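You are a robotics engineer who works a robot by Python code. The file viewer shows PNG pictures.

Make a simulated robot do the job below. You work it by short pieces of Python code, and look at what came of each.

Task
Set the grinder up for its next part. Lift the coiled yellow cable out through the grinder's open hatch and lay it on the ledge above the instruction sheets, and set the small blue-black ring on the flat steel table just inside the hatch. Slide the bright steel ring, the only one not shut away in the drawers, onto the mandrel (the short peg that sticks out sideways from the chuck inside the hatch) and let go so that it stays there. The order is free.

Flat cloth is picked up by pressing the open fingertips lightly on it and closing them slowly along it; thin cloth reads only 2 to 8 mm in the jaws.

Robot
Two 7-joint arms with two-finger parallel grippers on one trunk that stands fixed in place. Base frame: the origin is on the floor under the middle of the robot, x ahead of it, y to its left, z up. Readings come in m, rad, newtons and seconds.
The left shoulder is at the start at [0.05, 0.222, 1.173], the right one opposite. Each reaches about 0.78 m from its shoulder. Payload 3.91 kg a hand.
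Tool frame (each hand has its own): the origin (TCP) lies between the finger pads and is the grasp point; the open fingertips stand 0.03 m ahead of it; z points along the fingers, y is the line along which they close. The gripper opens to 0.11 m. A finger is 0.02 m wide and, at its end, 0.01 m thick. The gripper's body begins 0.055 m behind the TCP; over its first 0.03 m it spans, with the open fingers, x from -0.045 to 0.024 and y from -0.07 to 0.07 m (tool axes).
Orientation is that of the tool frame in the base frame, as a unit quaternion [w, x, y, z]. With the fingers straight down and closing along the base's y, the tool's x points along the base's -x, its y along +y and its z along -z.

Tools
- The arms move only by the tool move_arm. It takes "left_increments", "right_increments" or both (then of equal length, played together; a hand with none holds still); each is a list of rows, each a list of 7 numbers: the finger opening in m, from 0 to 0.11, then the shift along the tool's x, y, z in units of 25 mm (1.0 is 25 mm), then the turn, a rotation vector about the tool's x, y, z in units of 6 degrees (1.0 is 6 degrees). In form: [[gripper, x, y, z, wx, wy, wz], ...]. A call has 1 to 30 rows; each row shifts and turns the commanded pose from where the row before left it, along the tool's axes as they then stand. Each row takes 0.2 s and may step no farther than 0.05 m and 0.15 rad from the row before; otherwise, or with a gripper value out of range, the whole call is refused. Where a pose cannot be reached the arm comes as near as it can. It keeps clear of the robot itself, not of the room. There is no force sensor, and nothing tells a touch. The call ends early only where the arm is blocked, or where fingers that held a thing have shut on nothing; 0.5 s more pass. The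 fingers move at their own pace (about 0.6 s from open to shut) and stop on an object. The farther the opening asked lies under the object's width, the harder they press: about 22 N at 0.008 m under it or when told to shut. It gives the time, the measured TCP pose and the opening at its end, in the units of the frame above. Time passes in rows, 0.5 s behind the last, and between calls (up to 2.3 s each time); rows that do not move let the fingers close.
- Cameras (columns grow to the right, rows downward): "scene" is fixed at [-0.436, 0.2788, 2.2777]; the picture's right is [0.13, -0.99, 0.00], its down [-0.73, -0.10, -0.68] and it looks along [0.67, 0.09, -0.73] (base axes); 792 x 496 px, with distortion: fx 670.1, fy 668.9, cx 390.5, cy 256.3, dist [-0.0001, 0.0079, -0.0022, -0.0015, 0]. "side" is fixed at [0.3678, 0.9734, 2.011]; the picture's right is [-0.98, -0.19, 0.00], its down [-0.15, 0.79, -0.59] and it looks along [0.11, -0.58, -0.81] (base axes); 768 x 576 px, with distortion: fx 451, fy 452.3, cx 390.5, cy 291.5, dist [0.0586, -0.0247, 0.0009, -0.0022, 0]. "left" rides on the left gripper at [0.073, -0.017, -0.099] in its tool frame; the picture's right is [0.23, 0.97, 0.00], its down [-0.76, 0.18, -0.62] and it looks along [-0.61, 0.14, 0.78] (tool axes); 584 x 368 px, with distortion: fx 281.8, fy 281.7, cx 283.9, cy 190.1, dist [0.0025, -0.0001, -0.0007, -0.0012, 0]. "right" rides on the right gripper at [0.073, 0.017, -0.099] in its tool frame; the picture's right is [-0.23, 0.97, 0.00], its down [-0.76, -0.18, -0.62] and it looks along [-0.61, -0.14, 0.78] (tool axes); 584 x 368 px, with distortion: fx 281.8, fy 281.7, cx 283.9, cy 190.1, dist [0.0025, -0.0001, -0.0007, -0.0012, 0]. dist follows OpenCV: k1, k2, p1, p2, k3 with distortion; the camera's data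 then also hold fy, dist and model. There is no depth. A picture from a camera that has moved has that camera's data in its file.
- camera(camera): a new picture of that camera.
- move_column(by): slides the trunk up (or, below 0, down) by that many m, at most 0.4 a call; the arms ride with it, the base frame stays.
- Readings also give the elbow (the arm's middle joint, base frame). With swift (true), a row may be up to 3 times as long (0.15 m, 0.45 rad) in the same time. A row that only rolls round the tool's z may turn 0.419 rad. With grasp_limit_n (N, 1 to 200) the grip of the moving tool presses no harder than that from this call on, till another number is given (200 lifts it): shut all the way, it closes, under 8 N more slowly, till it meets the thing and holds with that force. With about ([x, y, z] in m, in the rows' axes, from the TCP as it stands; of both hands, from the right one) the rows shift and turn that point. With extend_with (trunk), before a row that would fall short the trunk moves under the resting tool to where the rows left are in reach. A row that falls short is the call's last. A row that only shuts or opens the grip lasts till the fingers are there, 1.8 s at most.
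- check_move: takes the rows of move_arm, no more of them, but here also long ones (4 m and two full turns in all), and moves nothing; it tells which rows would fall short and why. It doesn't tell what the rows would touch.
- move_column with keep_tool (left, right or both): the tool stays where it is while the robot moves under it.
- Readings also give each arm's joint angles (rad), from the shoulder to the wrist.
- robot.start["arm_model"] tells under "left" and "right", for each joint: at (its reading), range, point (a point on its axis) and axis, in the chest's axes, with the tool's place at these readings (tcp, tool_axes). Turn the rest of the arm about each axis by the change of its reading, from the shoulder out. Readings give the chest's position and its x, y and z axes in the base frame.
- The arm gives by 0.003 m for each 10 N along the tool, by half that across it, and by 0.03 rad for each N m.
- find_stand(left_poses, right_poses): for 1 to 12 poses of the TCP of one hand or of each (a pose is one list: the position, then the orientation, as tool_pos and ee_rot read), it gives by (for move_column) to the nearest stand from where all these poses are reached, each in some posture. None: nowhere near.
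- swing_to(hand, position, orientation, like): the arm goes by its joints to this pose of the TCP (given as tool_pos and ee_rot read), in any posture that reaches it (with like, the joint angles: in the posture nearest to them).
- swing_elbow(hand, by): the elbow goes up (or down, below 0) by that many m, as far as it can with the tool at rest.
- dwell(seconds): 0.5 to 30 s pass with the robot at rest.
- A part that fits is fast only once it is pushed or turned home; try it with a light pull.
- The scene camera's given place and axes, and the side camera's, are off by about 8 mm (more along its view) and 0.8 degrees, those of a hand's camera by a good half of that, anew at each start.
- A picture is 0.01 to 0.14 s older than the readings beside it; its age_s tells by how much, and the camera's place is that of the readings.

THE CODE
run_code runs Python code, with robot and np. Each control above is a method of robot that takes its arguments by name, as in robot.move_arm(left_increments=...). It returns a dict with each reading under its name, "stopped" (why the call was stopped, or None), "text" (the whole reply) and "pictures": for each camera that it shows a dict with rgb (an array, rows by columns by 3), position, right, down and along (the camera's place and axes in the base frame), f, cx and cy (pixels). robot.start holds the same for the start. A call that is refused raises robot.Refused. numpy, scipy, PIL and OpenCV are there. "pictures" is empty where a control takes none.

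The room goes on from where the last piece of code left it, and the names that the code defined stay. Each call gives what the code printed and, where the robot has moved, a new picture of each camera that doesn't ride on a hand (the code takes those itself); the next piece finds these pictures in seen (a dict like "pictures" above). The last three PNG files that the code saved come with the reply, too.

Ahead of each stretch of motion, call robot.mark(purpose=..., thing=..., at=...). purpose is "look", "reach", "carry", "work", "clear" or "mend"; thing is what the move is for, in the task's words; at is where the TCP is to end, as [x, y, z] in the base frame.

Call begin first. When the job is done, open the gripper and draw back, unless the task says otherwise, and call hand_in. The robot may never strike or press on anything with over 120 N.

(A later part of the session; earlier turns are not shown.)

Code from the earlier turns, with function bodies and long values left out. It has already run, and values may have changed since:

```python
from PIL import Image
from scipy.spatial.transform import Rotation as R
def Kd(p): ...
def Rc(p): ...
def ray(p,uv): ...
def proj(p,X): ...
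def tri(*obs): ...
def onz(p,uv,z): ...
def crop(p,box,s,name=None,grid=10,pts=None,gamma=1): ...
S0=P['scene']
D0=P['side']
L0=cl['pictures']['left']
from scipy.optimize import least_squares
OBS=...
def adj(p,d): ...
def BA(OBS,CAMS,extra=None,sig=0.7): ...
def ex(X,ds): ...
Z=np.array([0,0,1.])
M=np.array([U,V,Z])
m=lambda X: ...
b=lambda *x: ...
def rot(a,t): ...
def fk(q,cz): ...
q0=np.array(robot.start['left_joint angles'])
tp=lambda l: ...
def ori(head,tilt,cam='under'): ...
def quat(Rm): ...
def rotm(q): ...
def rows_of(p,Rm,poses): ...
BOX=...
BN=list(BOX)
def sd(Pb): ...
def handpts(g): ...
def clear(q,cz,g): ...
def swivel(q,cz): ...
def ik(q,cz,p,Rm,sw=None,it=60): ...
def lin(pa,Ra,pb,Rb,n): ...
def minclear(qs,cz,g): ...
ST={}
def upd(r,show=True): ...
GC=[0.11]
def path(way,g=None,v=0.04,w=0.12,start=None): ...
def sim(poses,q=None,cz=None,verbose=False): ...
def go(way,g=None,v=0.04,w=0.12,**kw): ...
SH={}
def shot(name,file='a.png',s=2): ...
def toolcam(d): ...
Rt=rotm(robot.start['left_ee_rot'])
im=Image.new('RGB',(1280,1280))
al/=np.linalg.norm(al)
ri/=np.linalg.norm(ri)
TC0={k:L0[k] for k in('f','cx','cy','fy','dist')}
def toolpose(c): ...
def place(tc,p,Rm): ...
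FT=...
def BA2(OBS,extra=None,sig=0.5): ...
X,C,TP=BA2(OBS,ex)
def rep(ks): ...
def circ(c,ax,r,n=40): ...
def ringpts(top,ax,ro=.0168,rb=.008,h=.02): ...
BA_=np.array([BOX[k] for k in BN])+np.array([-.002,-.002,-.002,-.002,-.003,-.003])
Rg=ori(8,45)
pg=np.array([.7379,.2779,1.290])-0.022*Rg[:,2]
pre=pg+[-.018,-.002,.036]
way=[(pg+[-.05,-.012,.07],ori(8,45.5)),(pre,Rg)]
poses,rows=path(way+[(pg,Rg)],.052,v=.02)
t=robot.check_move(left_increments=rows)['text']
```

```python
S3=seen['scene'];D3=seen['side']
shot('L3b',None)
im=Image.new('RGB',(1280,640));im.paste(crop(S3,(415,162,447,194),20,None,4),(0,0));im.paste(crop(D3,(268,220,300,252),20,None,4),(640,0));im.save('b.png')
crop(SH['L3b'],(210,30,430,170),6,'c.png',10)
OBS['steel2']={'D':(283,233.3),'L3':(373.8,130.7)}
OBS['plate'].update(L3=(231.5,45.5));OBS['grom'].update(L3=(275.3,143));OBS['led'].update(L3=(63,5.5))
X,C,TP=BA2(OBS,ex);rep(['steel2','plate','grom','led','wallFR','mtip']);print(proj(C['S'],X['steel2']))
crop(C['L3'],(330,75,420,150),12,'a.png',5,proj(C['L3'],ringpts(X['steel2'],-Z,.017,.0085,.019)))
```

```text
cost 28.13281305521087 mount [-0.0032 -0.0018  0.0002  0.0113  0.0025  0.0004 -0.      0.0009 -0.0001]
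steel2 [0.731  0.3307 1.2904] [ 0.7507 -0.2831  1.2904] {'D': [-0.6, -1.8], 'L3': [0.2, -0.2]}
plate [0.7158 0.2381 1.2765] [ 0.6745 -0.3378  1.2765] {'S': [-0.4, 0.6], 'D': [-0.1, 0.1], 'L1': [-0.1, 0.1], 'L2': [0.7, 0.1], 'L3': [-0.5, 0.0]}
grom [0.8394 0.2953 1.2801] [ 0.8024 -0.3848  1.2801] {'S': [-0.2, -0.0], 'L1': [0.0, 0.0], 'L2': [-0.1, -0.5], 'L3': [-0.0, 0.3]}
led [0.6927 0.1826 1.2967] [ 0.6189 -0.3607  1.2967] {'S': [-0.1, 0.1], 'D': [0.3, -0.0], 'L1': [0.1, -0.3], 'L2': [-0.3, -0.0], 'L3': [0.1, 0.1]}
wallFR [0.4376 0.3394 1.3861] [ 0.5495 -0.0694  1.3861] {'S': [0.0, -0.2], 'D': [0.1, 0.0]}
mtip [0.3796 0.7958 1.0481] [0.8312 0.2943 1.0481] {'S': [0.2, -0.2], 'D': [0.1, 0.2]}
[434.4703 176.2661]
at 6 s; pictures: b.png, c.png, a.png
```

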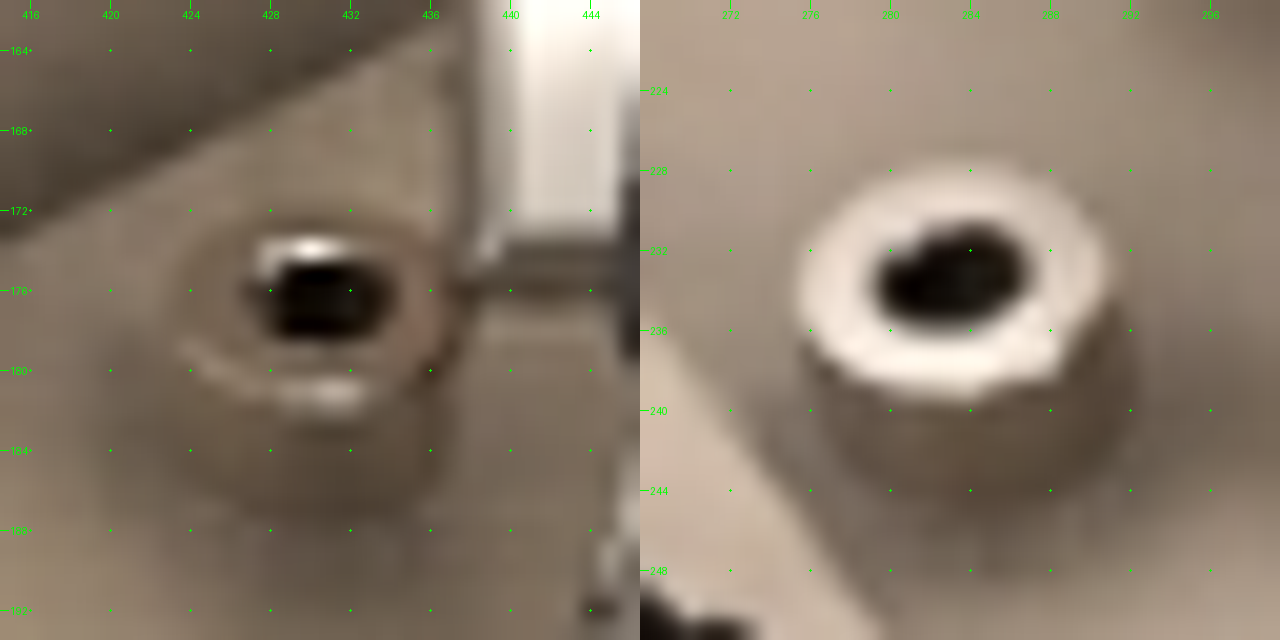

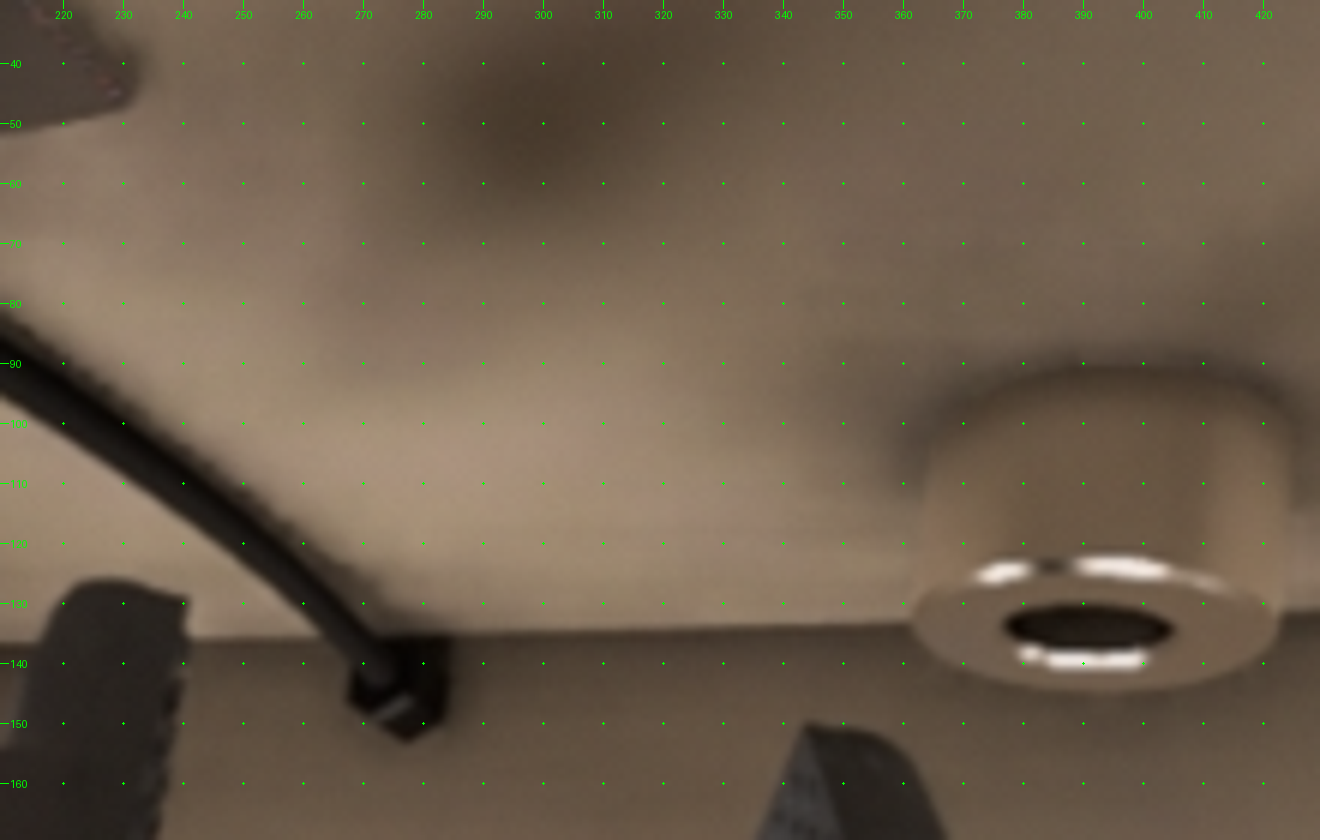

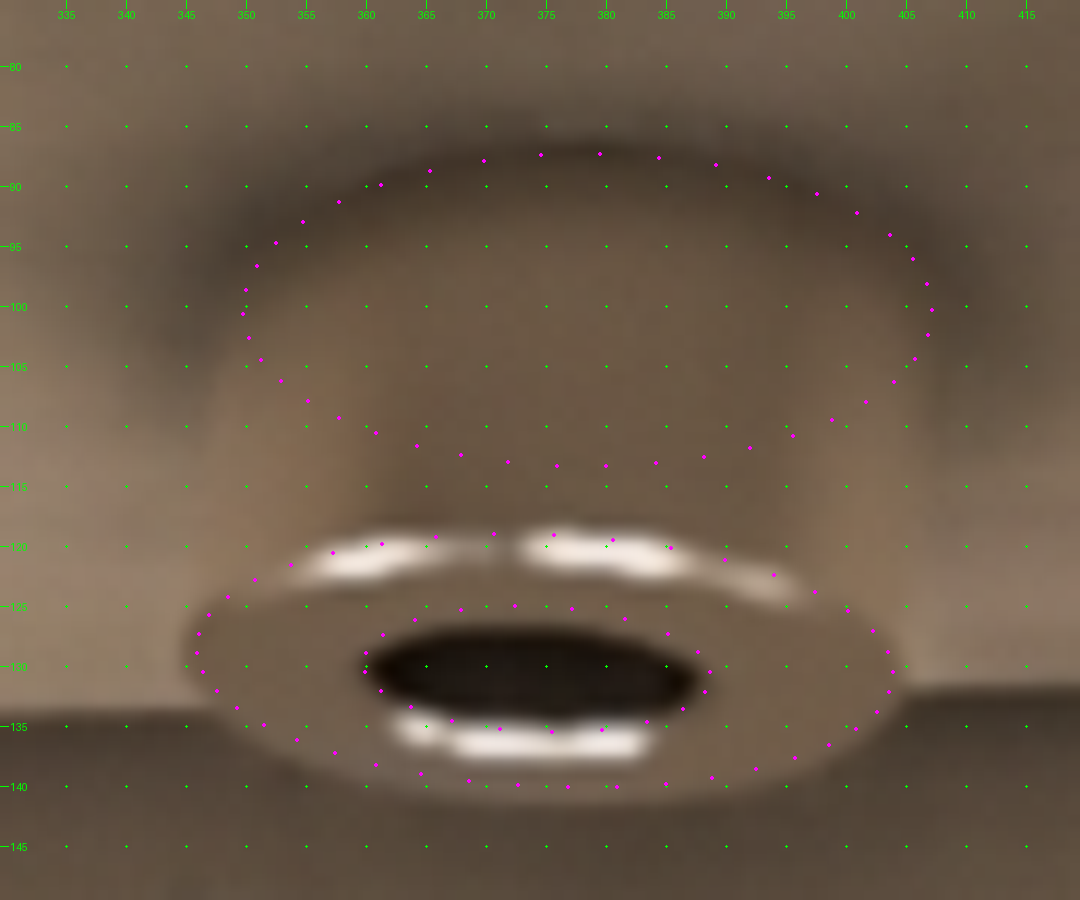

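```python
shot('L3c',None)
OBS['steel2']={'S':(430.3,176.1),'D':(283.1,233.3),'L3b':(391.3,134.5)}
for k in('plate','grom','led'):OBS[k].pop('L3')
OBS['plate'].update(L3b=(232.3,46.3))
X,C,TP=BA2(OBS,lambda X,d:np.r_[ex(X,d),(X['steel2'][2]-X['steel'][2])/.0002]);rep(['steel','steel2','plate','wallFR','mtip'])
crop(SH['L3c'],(348,78,438,153),12,'a.png',5,proj(C['L3b'],ringpts(X['steel2'],-Z,.017,.0085,.019)))
rg=X['steel2']-[0,0,.004]
for hd,th in[(25,45),(30,45),(35,45),(40,45),(35,48),(40,48),(35,50),(40,50)]:
    Rg=ori(hd,th);pg=rg-0.022*Rg[:,2]
    q,e=ik(ST['q'],ST['cz'],pg,Rg,-10);print(hd,th,q.round(2),round(e,4),clear(q,ST['cz'],.052))
```

```text
cost 23.21498281392776 mount [-0.0032 -0.0019  0.0004  0.011   0.0028  0.0015 -0.      0.0009 -0.0001]
steel [0.7382 0.2788 1.2925] [ 0.7191 -0.3248  1.2925] {'S': [0.0, 0.1], 'D': [-0.2, 0.4], 'L1': [0.0, -0.1], 'L2': [-0.1, -0.1]}
steel2 [0.7263 0.3394 1.2925] [ 0.7535 -0.2736  1.2925] {'S': [0.3, 0.4], 'D': [0.1, 0.3], 'L3b': [-0.0, 0.3]}
plate [0.7165 0.2383 1.2763] [ 0.6751 -0.3381  1.2763] {'S': [-0.4, 0.4], 'D': [-0.2, -0.2], 'L1': [-0.2, 0.1], 'L2': [0.5, 0.1], 'L3b': [-0.3, -0.1]}
wallFR [0.4383 0.3396 1.3851] [ 0.5501 -0.0697  1.3851] {'S': [0.0, -0.2], 'D': [0.1, 0.1]}
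mtip [0.3797 0.7958 1.0473] [0.8311 0.2942 1.0473] {'S': [0.2, -0.1], 'D': [0.1, 0.2]}
25 45 [ 1.89  0.32 -1.42  0.47  1.07 -1.29  0.56] 0.0 {'fing': (0.001, 'ledge'), 'body': (0.038, 'red'), 'cam': (0.029, 'ledge'), 'wr': (0.083, 'ledge'), 'fore': (0.002, 'wall'), 'elbow': (0.054, 'wall')}
30 45 [ 1.9   0.25 -1.42  0.35  1.01 -1.3   0.61] 0.0 {'fing': (0.001, 'ledge'), 'body': (0.032, 'red'), 'cam': (0.029, 'ledge'), 'wr': (0.081, 'red'), 'fore': (0.019, 'wall'), 'elbow': (0.065, 'wall')}
35 45 [ 1.91  0.12 -1.42  0.14  0.97 -1.27  0.61] 0.0021 {'fing': (0.0, 'ledge'), 'body': (0.027, 'red'), 'cam': (0.028, 'ledge'), 'wr': (0.074, 'red'), 'fore': (0.046, 'wall'), 'elbow': (0.089, 'wall')}
40 45 [ 1.89  0.2  -1.41  0.33  0.89 -1.37  0.79] 0.0097 {'fing': (-0.002, 'ledge'), 'body': (0.025, 'red'), 'cam': (0.024, 'ledge'), 'wr': (0.07, 'red'), 'fore': (0.035, 'wall'), 'elbow': (0.072, 'wall')}
35 48 [ 1.88  0.26 -1.41  0.43  0.9  -1.32  0.75] 0.0 {'fing': (0.001, 'ledge'), 'body': (0.026, 'red'), 'cam': (0.021, 'ledge'), 'wr': (0.071, 'red'), 'fore': (0.023, 'wall'), 'elbow': (0.061, 'wall')}
40 48 [ 1.89  0.1  -1.41  0.14  0.87 -1.27  0.72] 0.0009 {'fing': (0.0, 'ledge'), 'body': (0.018, 'red'), 'cam': (0.02, 'ledge'), 'wr': (0.063, 'red'), 'fore': (0.056, 'wall'), 'elbow': (0.093, 'wall')}
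35 50 [ 1.86  0.31 -1.4   0.54  0.86 -1.33  0.81] 0.0 {'fing': (0.001, 'ledge'), 'body': (0.026, 'red'), 'cam': (0.015, 'ledge'), 'wr': (0.07, 'red'), 'fore': (0.015, 'wall'), 'elbow': (0.053, 'wall')}
40 50 [ 1.87  0.21 -1.4   0.38  0.81 -1.33  0.83] 0.0 {'fing': (0.001, 'ledge'), 'body': (0.017, 'red'), 'cam': (0.015, 'ledge'), 'wr': (0.061, 'red'), 'fore': (0.036, 'wall'), 'elbow': (0.07, 'wall')}
at 6 s; pictures: a.png
```

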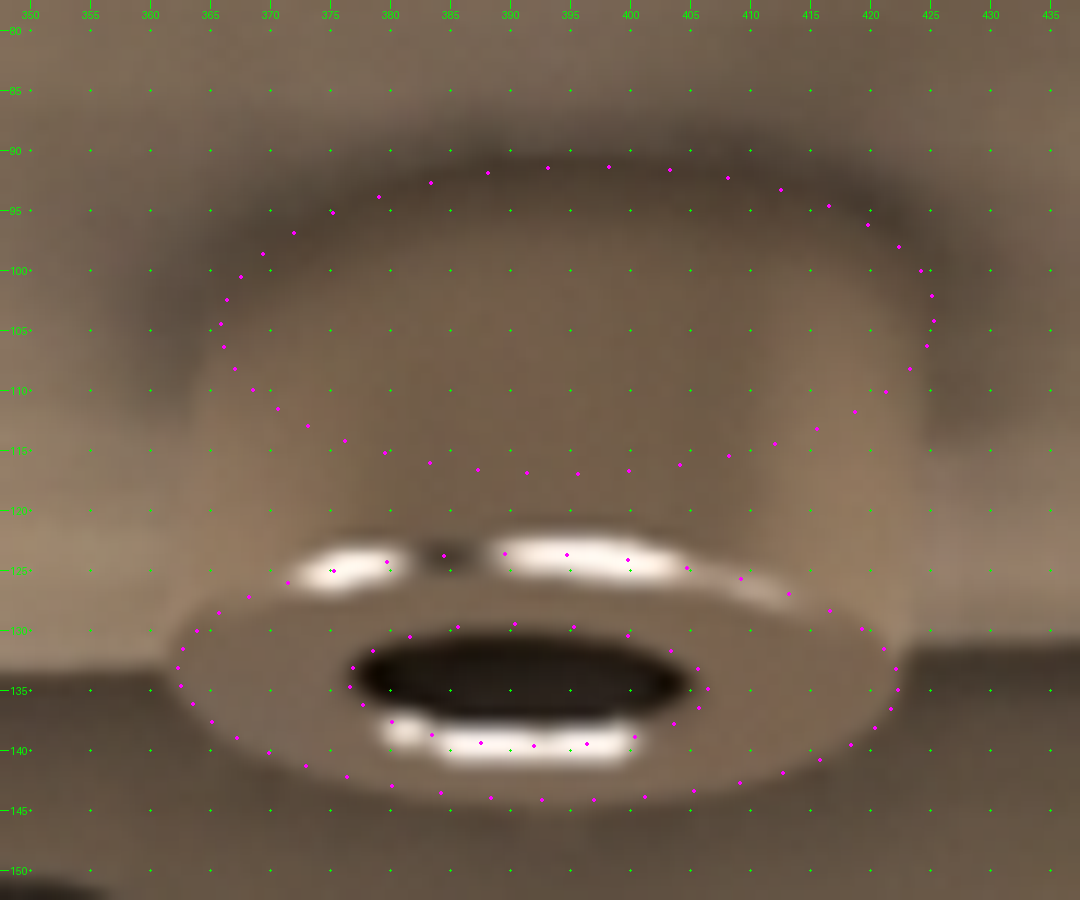

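```python
BA_[BN.index('ledge'),5]=1.2738
Rg=ori(34,48);pg=rg+[0,0,.0005]-0.022*Rg[:,2]
pre=pg+[-.009,-.005,.018]
way=[(pg+[-.014,-.018,.032],ori(28,47.5)),(pre,Rg)]
poses,rows=path(way+[(pg,Rg)],.056,v=.02,w=.1);sim(poses,verbose=True)
t=robot.check_move(left_increments=rows)['text'];print(t)
if 'every row' in t:
    robot.mark(purpose='reach',thing='bright steel ring',at=pg.tolist())
    go(way,.056,v=.02,w=.1);shot('L4')
    c=place(C['T'],*toolpose(SH['L4']));c['rgb']=SH['L4']['rgb']
    crop(c,(220,70,370,180),8,'b.png',5,proj(c,ringpts(X['steel2'],-Z,.017,.0085,.019)))
```

```text
[ 0.693 -0.296  1.341] [ 1.94  0.36 -1.39  0.63  1.18 -1.32  0.44] -11 0.0 ((0.009, 'wall'), 'fore')
[ 0.697 -0.29   1.34 ] [ 1.95  0.37 -1.41  0.66  1.14 -1.33  0.53] -10 0.0 ((0.009, 'wall'), 'fore')
[ 0.704 -0.282  1.339] [ 1.95  0.37 -1.44  0.65  1.1  -1.35  0.61] -8 0.0 ((0.01, 'wall'), 'fore')
[ 0.713 -0.275  1.336] [ 1.95  0.34 -1.47  0.6   1.05 -1.36  0.69] -7 0.0 ((0.014, 'wall'), 'fore')
[ 0.724 -0.268  1.327] [ 1.94  0.3  -1.5   0.52  1.01 -1.36  0.76] -5 0.0 ((0.019, 'wall'), 'fore')
[ 0.732 -0.268  1.315] [ 1.92  0.29 -1.51  0.49  1.   -1.33  0.77] -5 0.0 ((0.013, 'ledge'), 'fing')
[ 0.737 -0.27   1.304] [ 1.9   0.28 -1.51  0.46  1.   -1.3   0.76] -5 0.0 ((0.002, 'ledge'), 'fing')
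n 7 err 0.0 q [ 1.9   0.28 -1.51  0.46  1.   -1.3   0.76] sw -5 {'fing': (0.002, 'ledge'), 'body': (0.027, 'red'), 'cam': (0.023, 'ledge'), 'wr': (0.073, 'red'), 'fore': (0.009, 'wall'), 'elbow': (0.054, 'wall')}
every row is in reach
t 7.6 stop None p [0.7054 0.3252 1.3223] m [ 0.7287 -0.2688  1.3223] g 0.0554 q [ 1.925  0.269 -1.477  0.461  0.984 -1.344  0.747] cz 1.2376 sw -6 
  {'fing': (0.021, 'ledge'), 'body': (0.025, 'red'), 'cam': (0.041, 'ledge'), 'wr': (0.083, 'red'), 'fore': (0.023, 'wall'), 'elbow': (0.063, 'wall')}
  err mm [ 1.7 -0.   0.6] deg [ 0.19  0.21 -0.02]
at 8 s; pictures: scene, side, a.png, b.png
```

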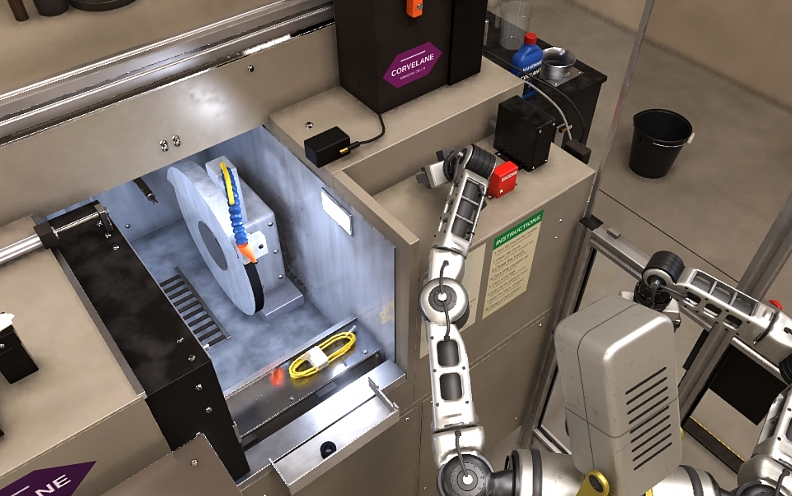

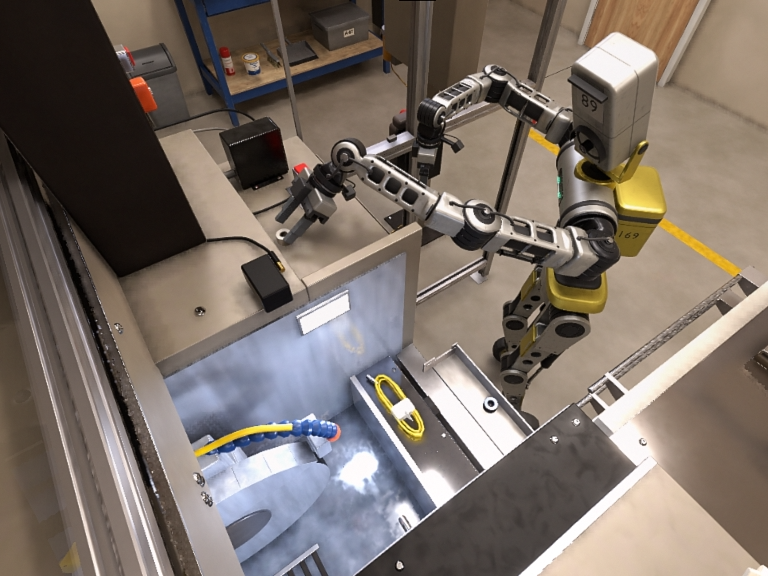

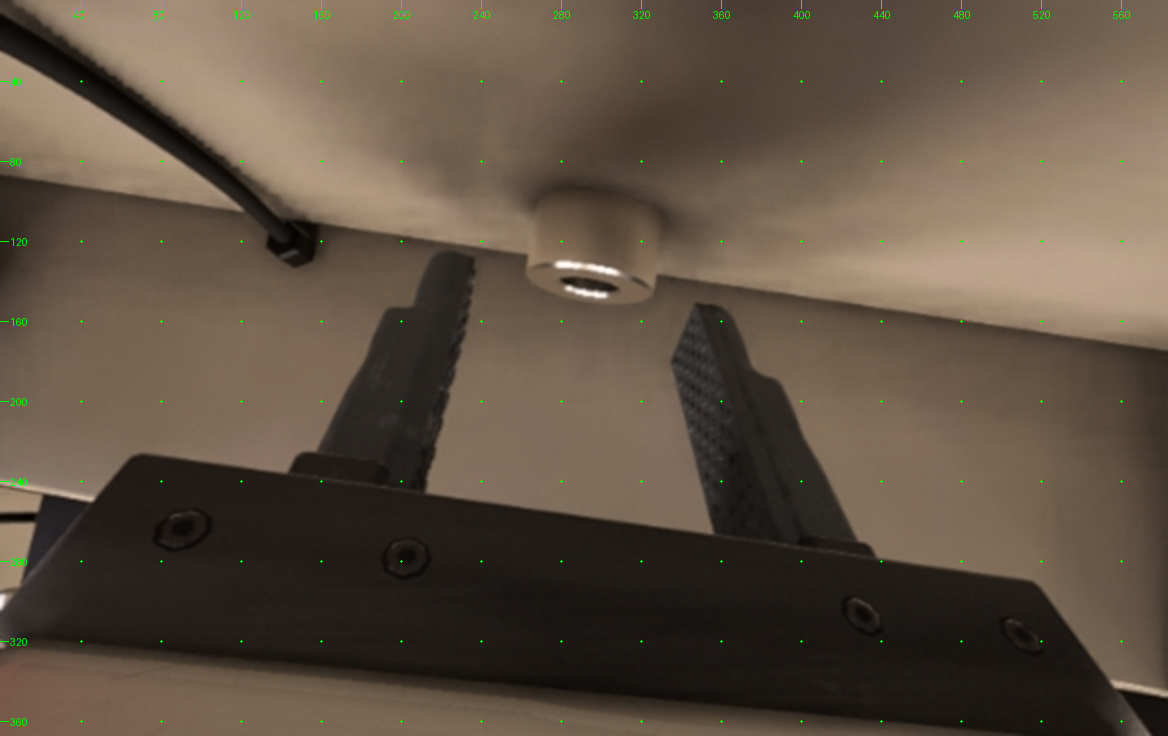

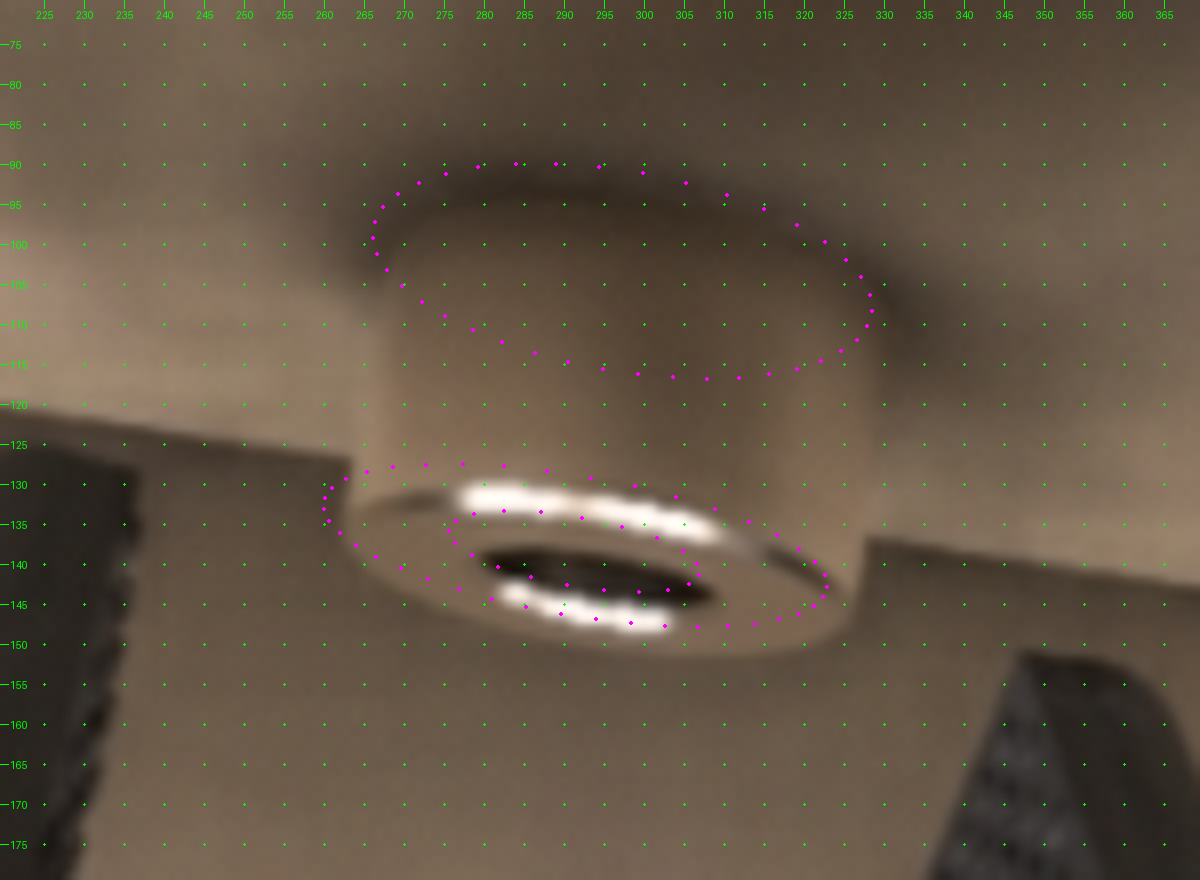

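```python
shot('L4b',None);print(SH['L4']['position'],SH['L4b']['position'])
OBS['steel2'].update(L4b=(294.1,141.9));OBS['grom'].update(L4b=(145,120.5),L3b=(275.8,143))
ex2=lambda X,d:np.r_[ex(X,d),(X['steel2'][2]-X['steel'][2])/.0002]
X,C,TP=BA2(OBS,ex2);rep(['steel','steel2','plate','grom','wallFR','mtip'])
print(TP['L4b'][0],ST['p'],TP['L4b'][1].T@(X['steel2']-TP['L4b'][0]))
crop(C['L4b'],(220,70,370,180),8,'b.png',5,proj(C['L4b'],ringpts(X['steel2'],-Z,.0173,.0085,.019)))
```

```text
[0.6137 0.2437 1.3349] [0.6137 0.2437 1.3349]
cost 28.53901919585884 mount [-0.0034 -0.002  -0.0006  0.0088  0.0032  0.0022  0.0001  0.0011 -0.0003]
steel [0.7357 0.2784 1.2941] [ 0.7171 -0.3234  1.2941] {'S': [0.1, 0.1], 'D': [-0.1, 0.3], 'L1': [0.0, -0.1], 'L2': [-0.1, 0.0]}
steel2 [0.7238 0.3389 1.2941] [ 0.7514 -0.2722  1.2941] {'S': [0.2, 0.5], 'D': [0.3, 0.3], 'L3b': [0.4, 0.3], 'L4b': [-0.4, -0.1]}
plate [0.7144 0.2383 1.2779] [ 0.6736 -0.3367  1.2779] {'S': [-0.4, 0.4], 'D': [-0.2, -0.2], 'L1': [-0.1, 0.2], 'L2': [0.7, 0.3], 'L3b': [-0.4, -0.2]}
grom [0.8346 0.2946 1.2829] [ 0.7985 -0.3819  1.2829] {'S': [0.0, 0.0], 'L1': [-0.1, 0.1], 'L2': [-0.3, -0.3], 'L4b': [0.4, -0.3], 'L3b': [-0.2, 0.7]}
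wallFR [0.4374 0.3392 1.386 ] [ 0.5492 -0.0695  1.386 ] {'S': [0.0, -0.2], 'D': [0.1, 0.1]}
mtip [0.3794 0.7931 1.0498] [0.8291 0.2925 1.0498] {'S': [0.2, -0.1], 'D': [0.1, 0.2]}
[0.706  0.3255 1.3218] [0.7054 0.3252 1.3223] [0.0055 0.0012 0.035 ]
at 8 s; pictures: b.png
```

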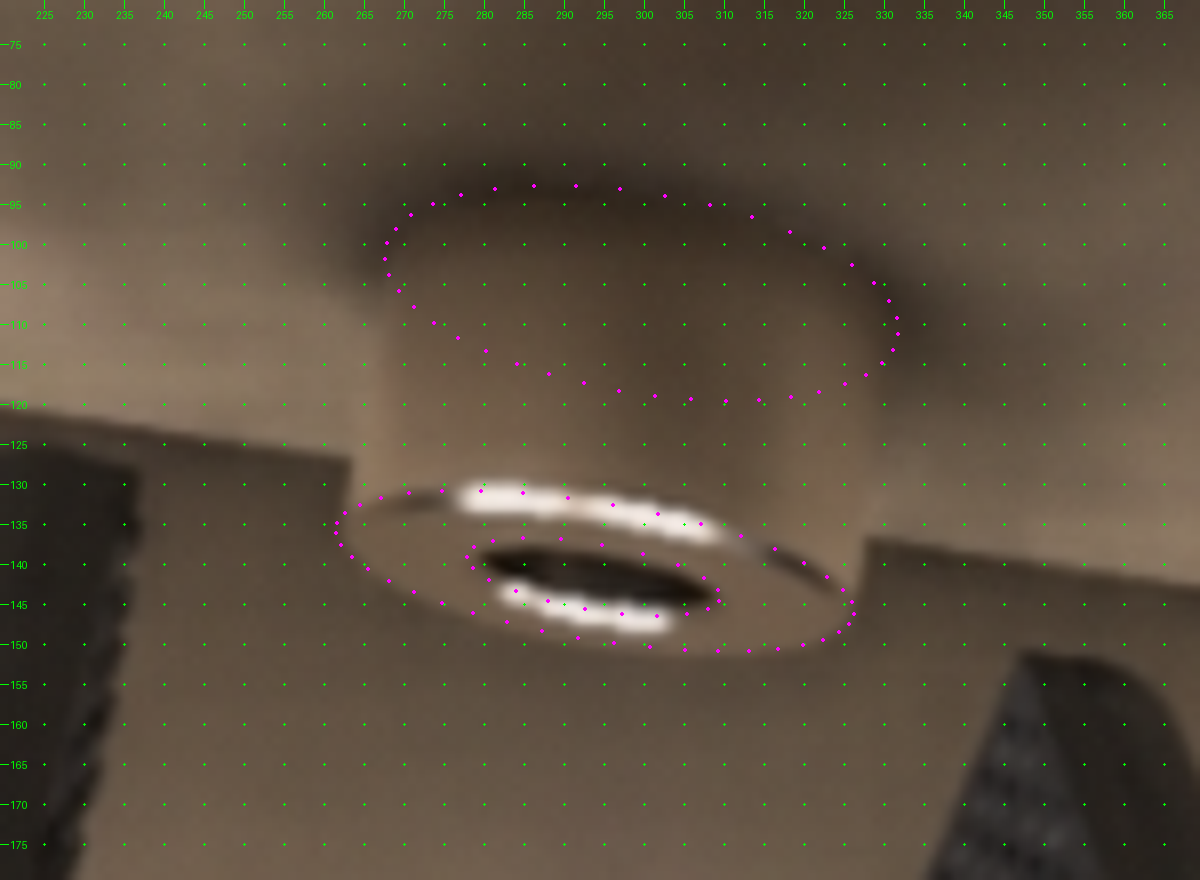

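```python
rg=X['steel2']-[0,0,.0037];pg=rg-0.022*Rg[:,2]
poses,rows=path([(pg,Rg)],.056,v=.01,start=TP['L4b'])
rows+=[[.056,0,0,0,0,0,0],[0.0,0,0,0,0,0,0]]
upd(robot.move_arm(left_increments=rows));GC[0]=0.0;print(pg)
shot('L5')
p5,R5=toolpose(SH['L5']);print(R5.T@(X['steel2']-p5),R5.T@-Z)
c=place(C['T'],p5,R5);c['rgb']=SH['L5']['rgb']
crop(c,(220,100,370,210),8,'b.png',5,proj(c,ringpts(X['steel2'],-Z,.0173,.0085,.019)))
```

```text
t 9.3 stop None p [0.71   0.3297 1.3066] m [ 0.7352 -0.2689  1.3066] g 0.0334 q [ 1.894  0.291 -1.482  0.499  0.967 -1.325  0.78 ] cz 1.2376 sw -6 
  {'fing': (0.005, 'ledge'), 'body': (0.026, 'red'), 'cam': (0.024, 'ledge'), 'wr': (0.073, 'red'), 'fore': (0.018, 'wall'), 'elbow': (0.057, 'wall')}
[0.7102 0.3297 1.3051]
[-0.0021 -0.0001  0.0206] [0.7456 0.     0.6664]
at 9 s; pictures: scene, side, a.png, b.png
```

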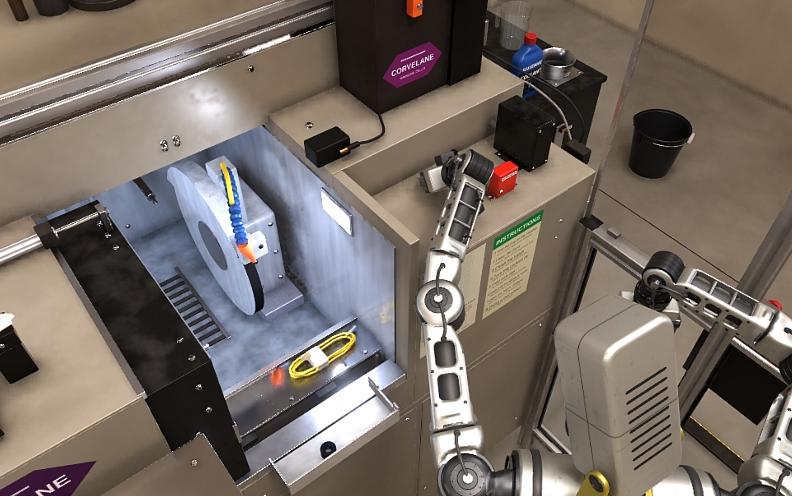

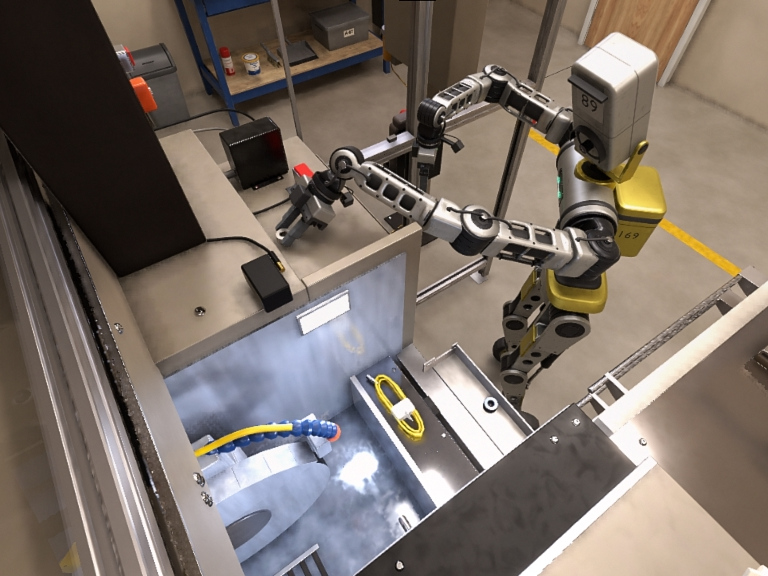

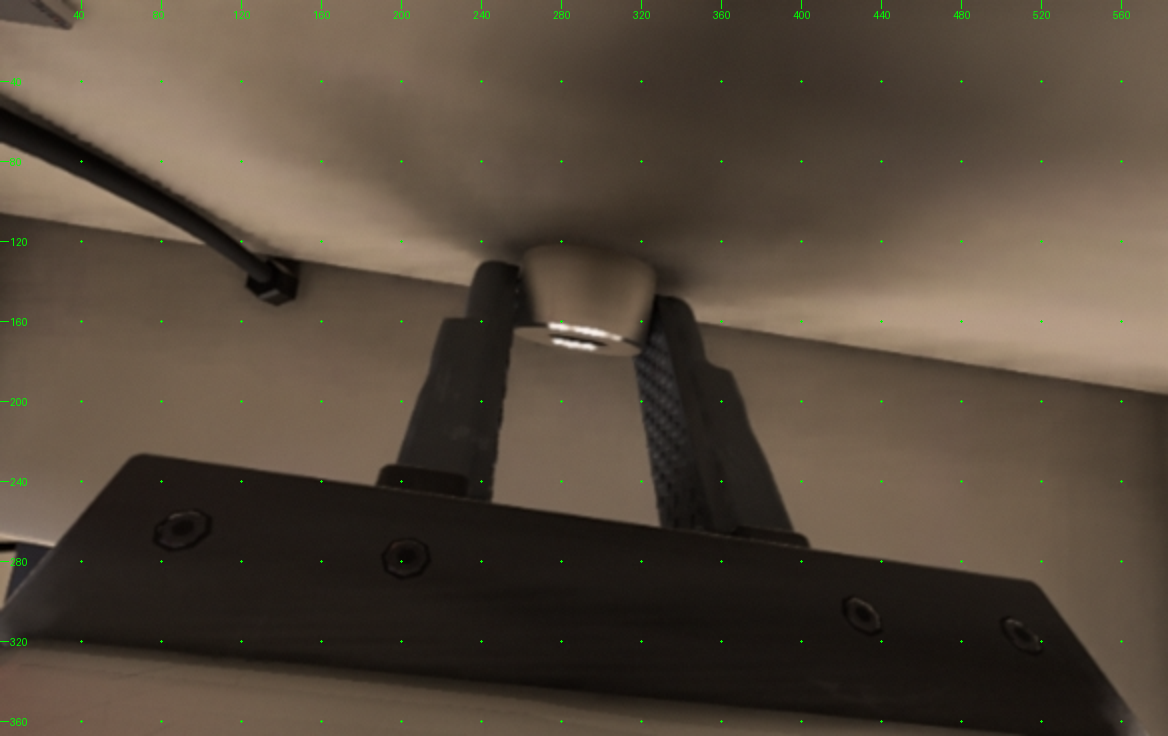

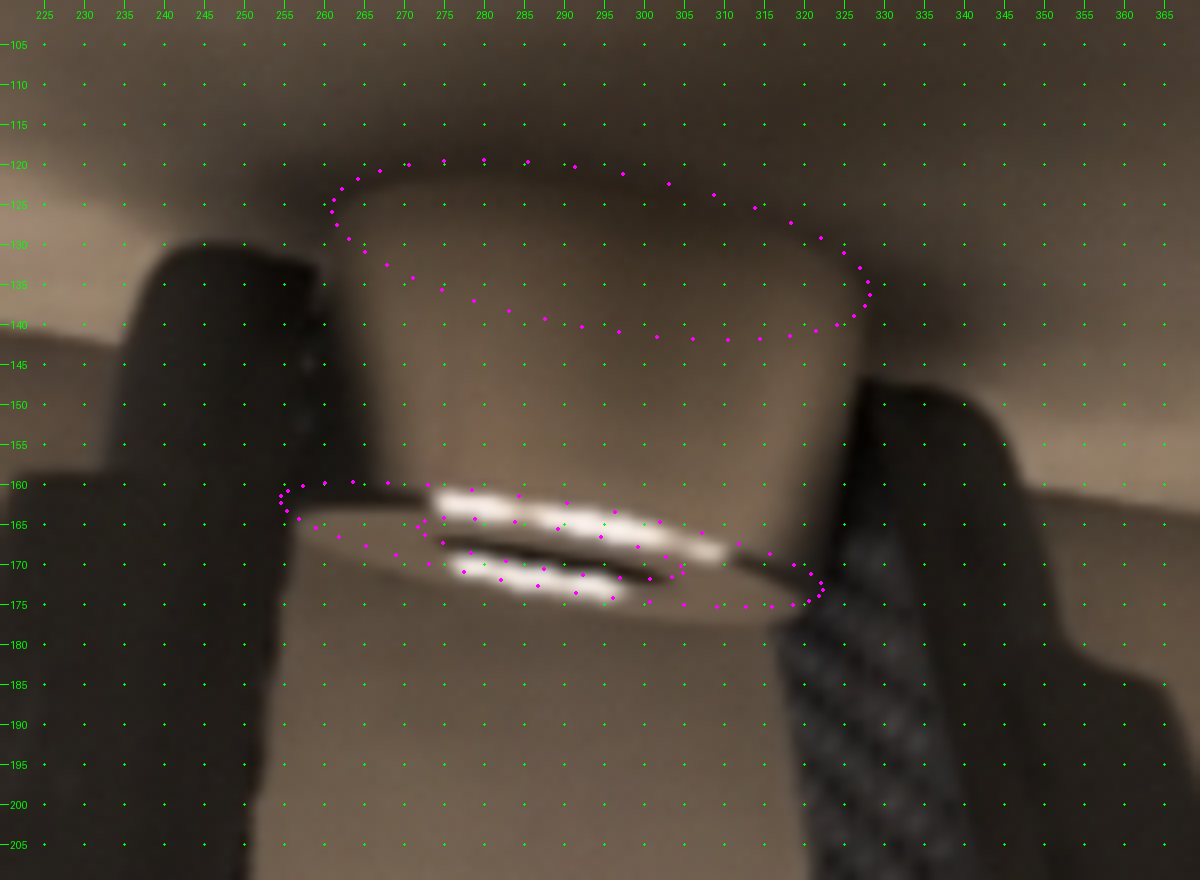

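```python
S=C['S'];D=C['D']
crop(D3,(540,240,768,480),5,'a.png',20)
crop(S3,(0,380,280,496),5,'b.png',20,gamma=.7)
for n,a_,b_ in [('screw',(193.7,462.3),(642.3,441)),('corner',(203,433),(592,420)),('c2',(171,451),(635,466))]:
    x,e=tri((S,a_),(D,b_));print(n,m(x),e)
print(m(D['position']))
for z in(1.0,1.1,1.2,1.3): print(z,[m(onz(D,uv,z)).round(3) for uv in[(592,420),(768,288),(578,404),(738,279),(590,389)]])
```

```text
screw [0.4684 0.4518 1.2703] [5.744431496559303e-05, 5.744431496561242e-05]
corner [0.5078 0.4    1.2677] [0.016429261760382355, 0.016429261760382407]
c2 [0.5096 0.4711 1.2681] [0.0007044295378074901, 0.0007044295378074218]
[0.9508 0.4254 2.011 ]
1.0 [array([0.347, 0.368, 1.   ]), array([-0.347,  0.383,  1.   ]), array([0.344, 0.325, 1.   ]), array([-0.309,  0.32 ,  1.   ]), array([0.291, 0.315, 1.   ])]
1.1 [array([0.407, 0.374, 1.1  ]), array([-0.218,  0.387,  1.1  ]), array([0.404, 0.335, 1.1  ]), array([-0.185,  0.33 ,  1.1  ]), array([0.356, 0.326, 1.1  ])]
1.2 [array([0.466, 0.38 , 1.2  ]), array([-0.09 ,  0.391,  1.2  ]), array([0.464, 0.345, 1.2  ]), array([-0.06 ,  0.341,  1.2  ]), array([0.422, 0.337, 1.2  ])]
1.3 [array([0.526, 0.385, 1.3  ]), array([0.038, 0.396, 1.3  ]), array([0.524, 0.355, 1.3  ]), array([0.065, 0.351, 1.3  ]), array([0.487, 0.348, 1.3  ])]
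at 9 s; pictures: a.png, b.png
```

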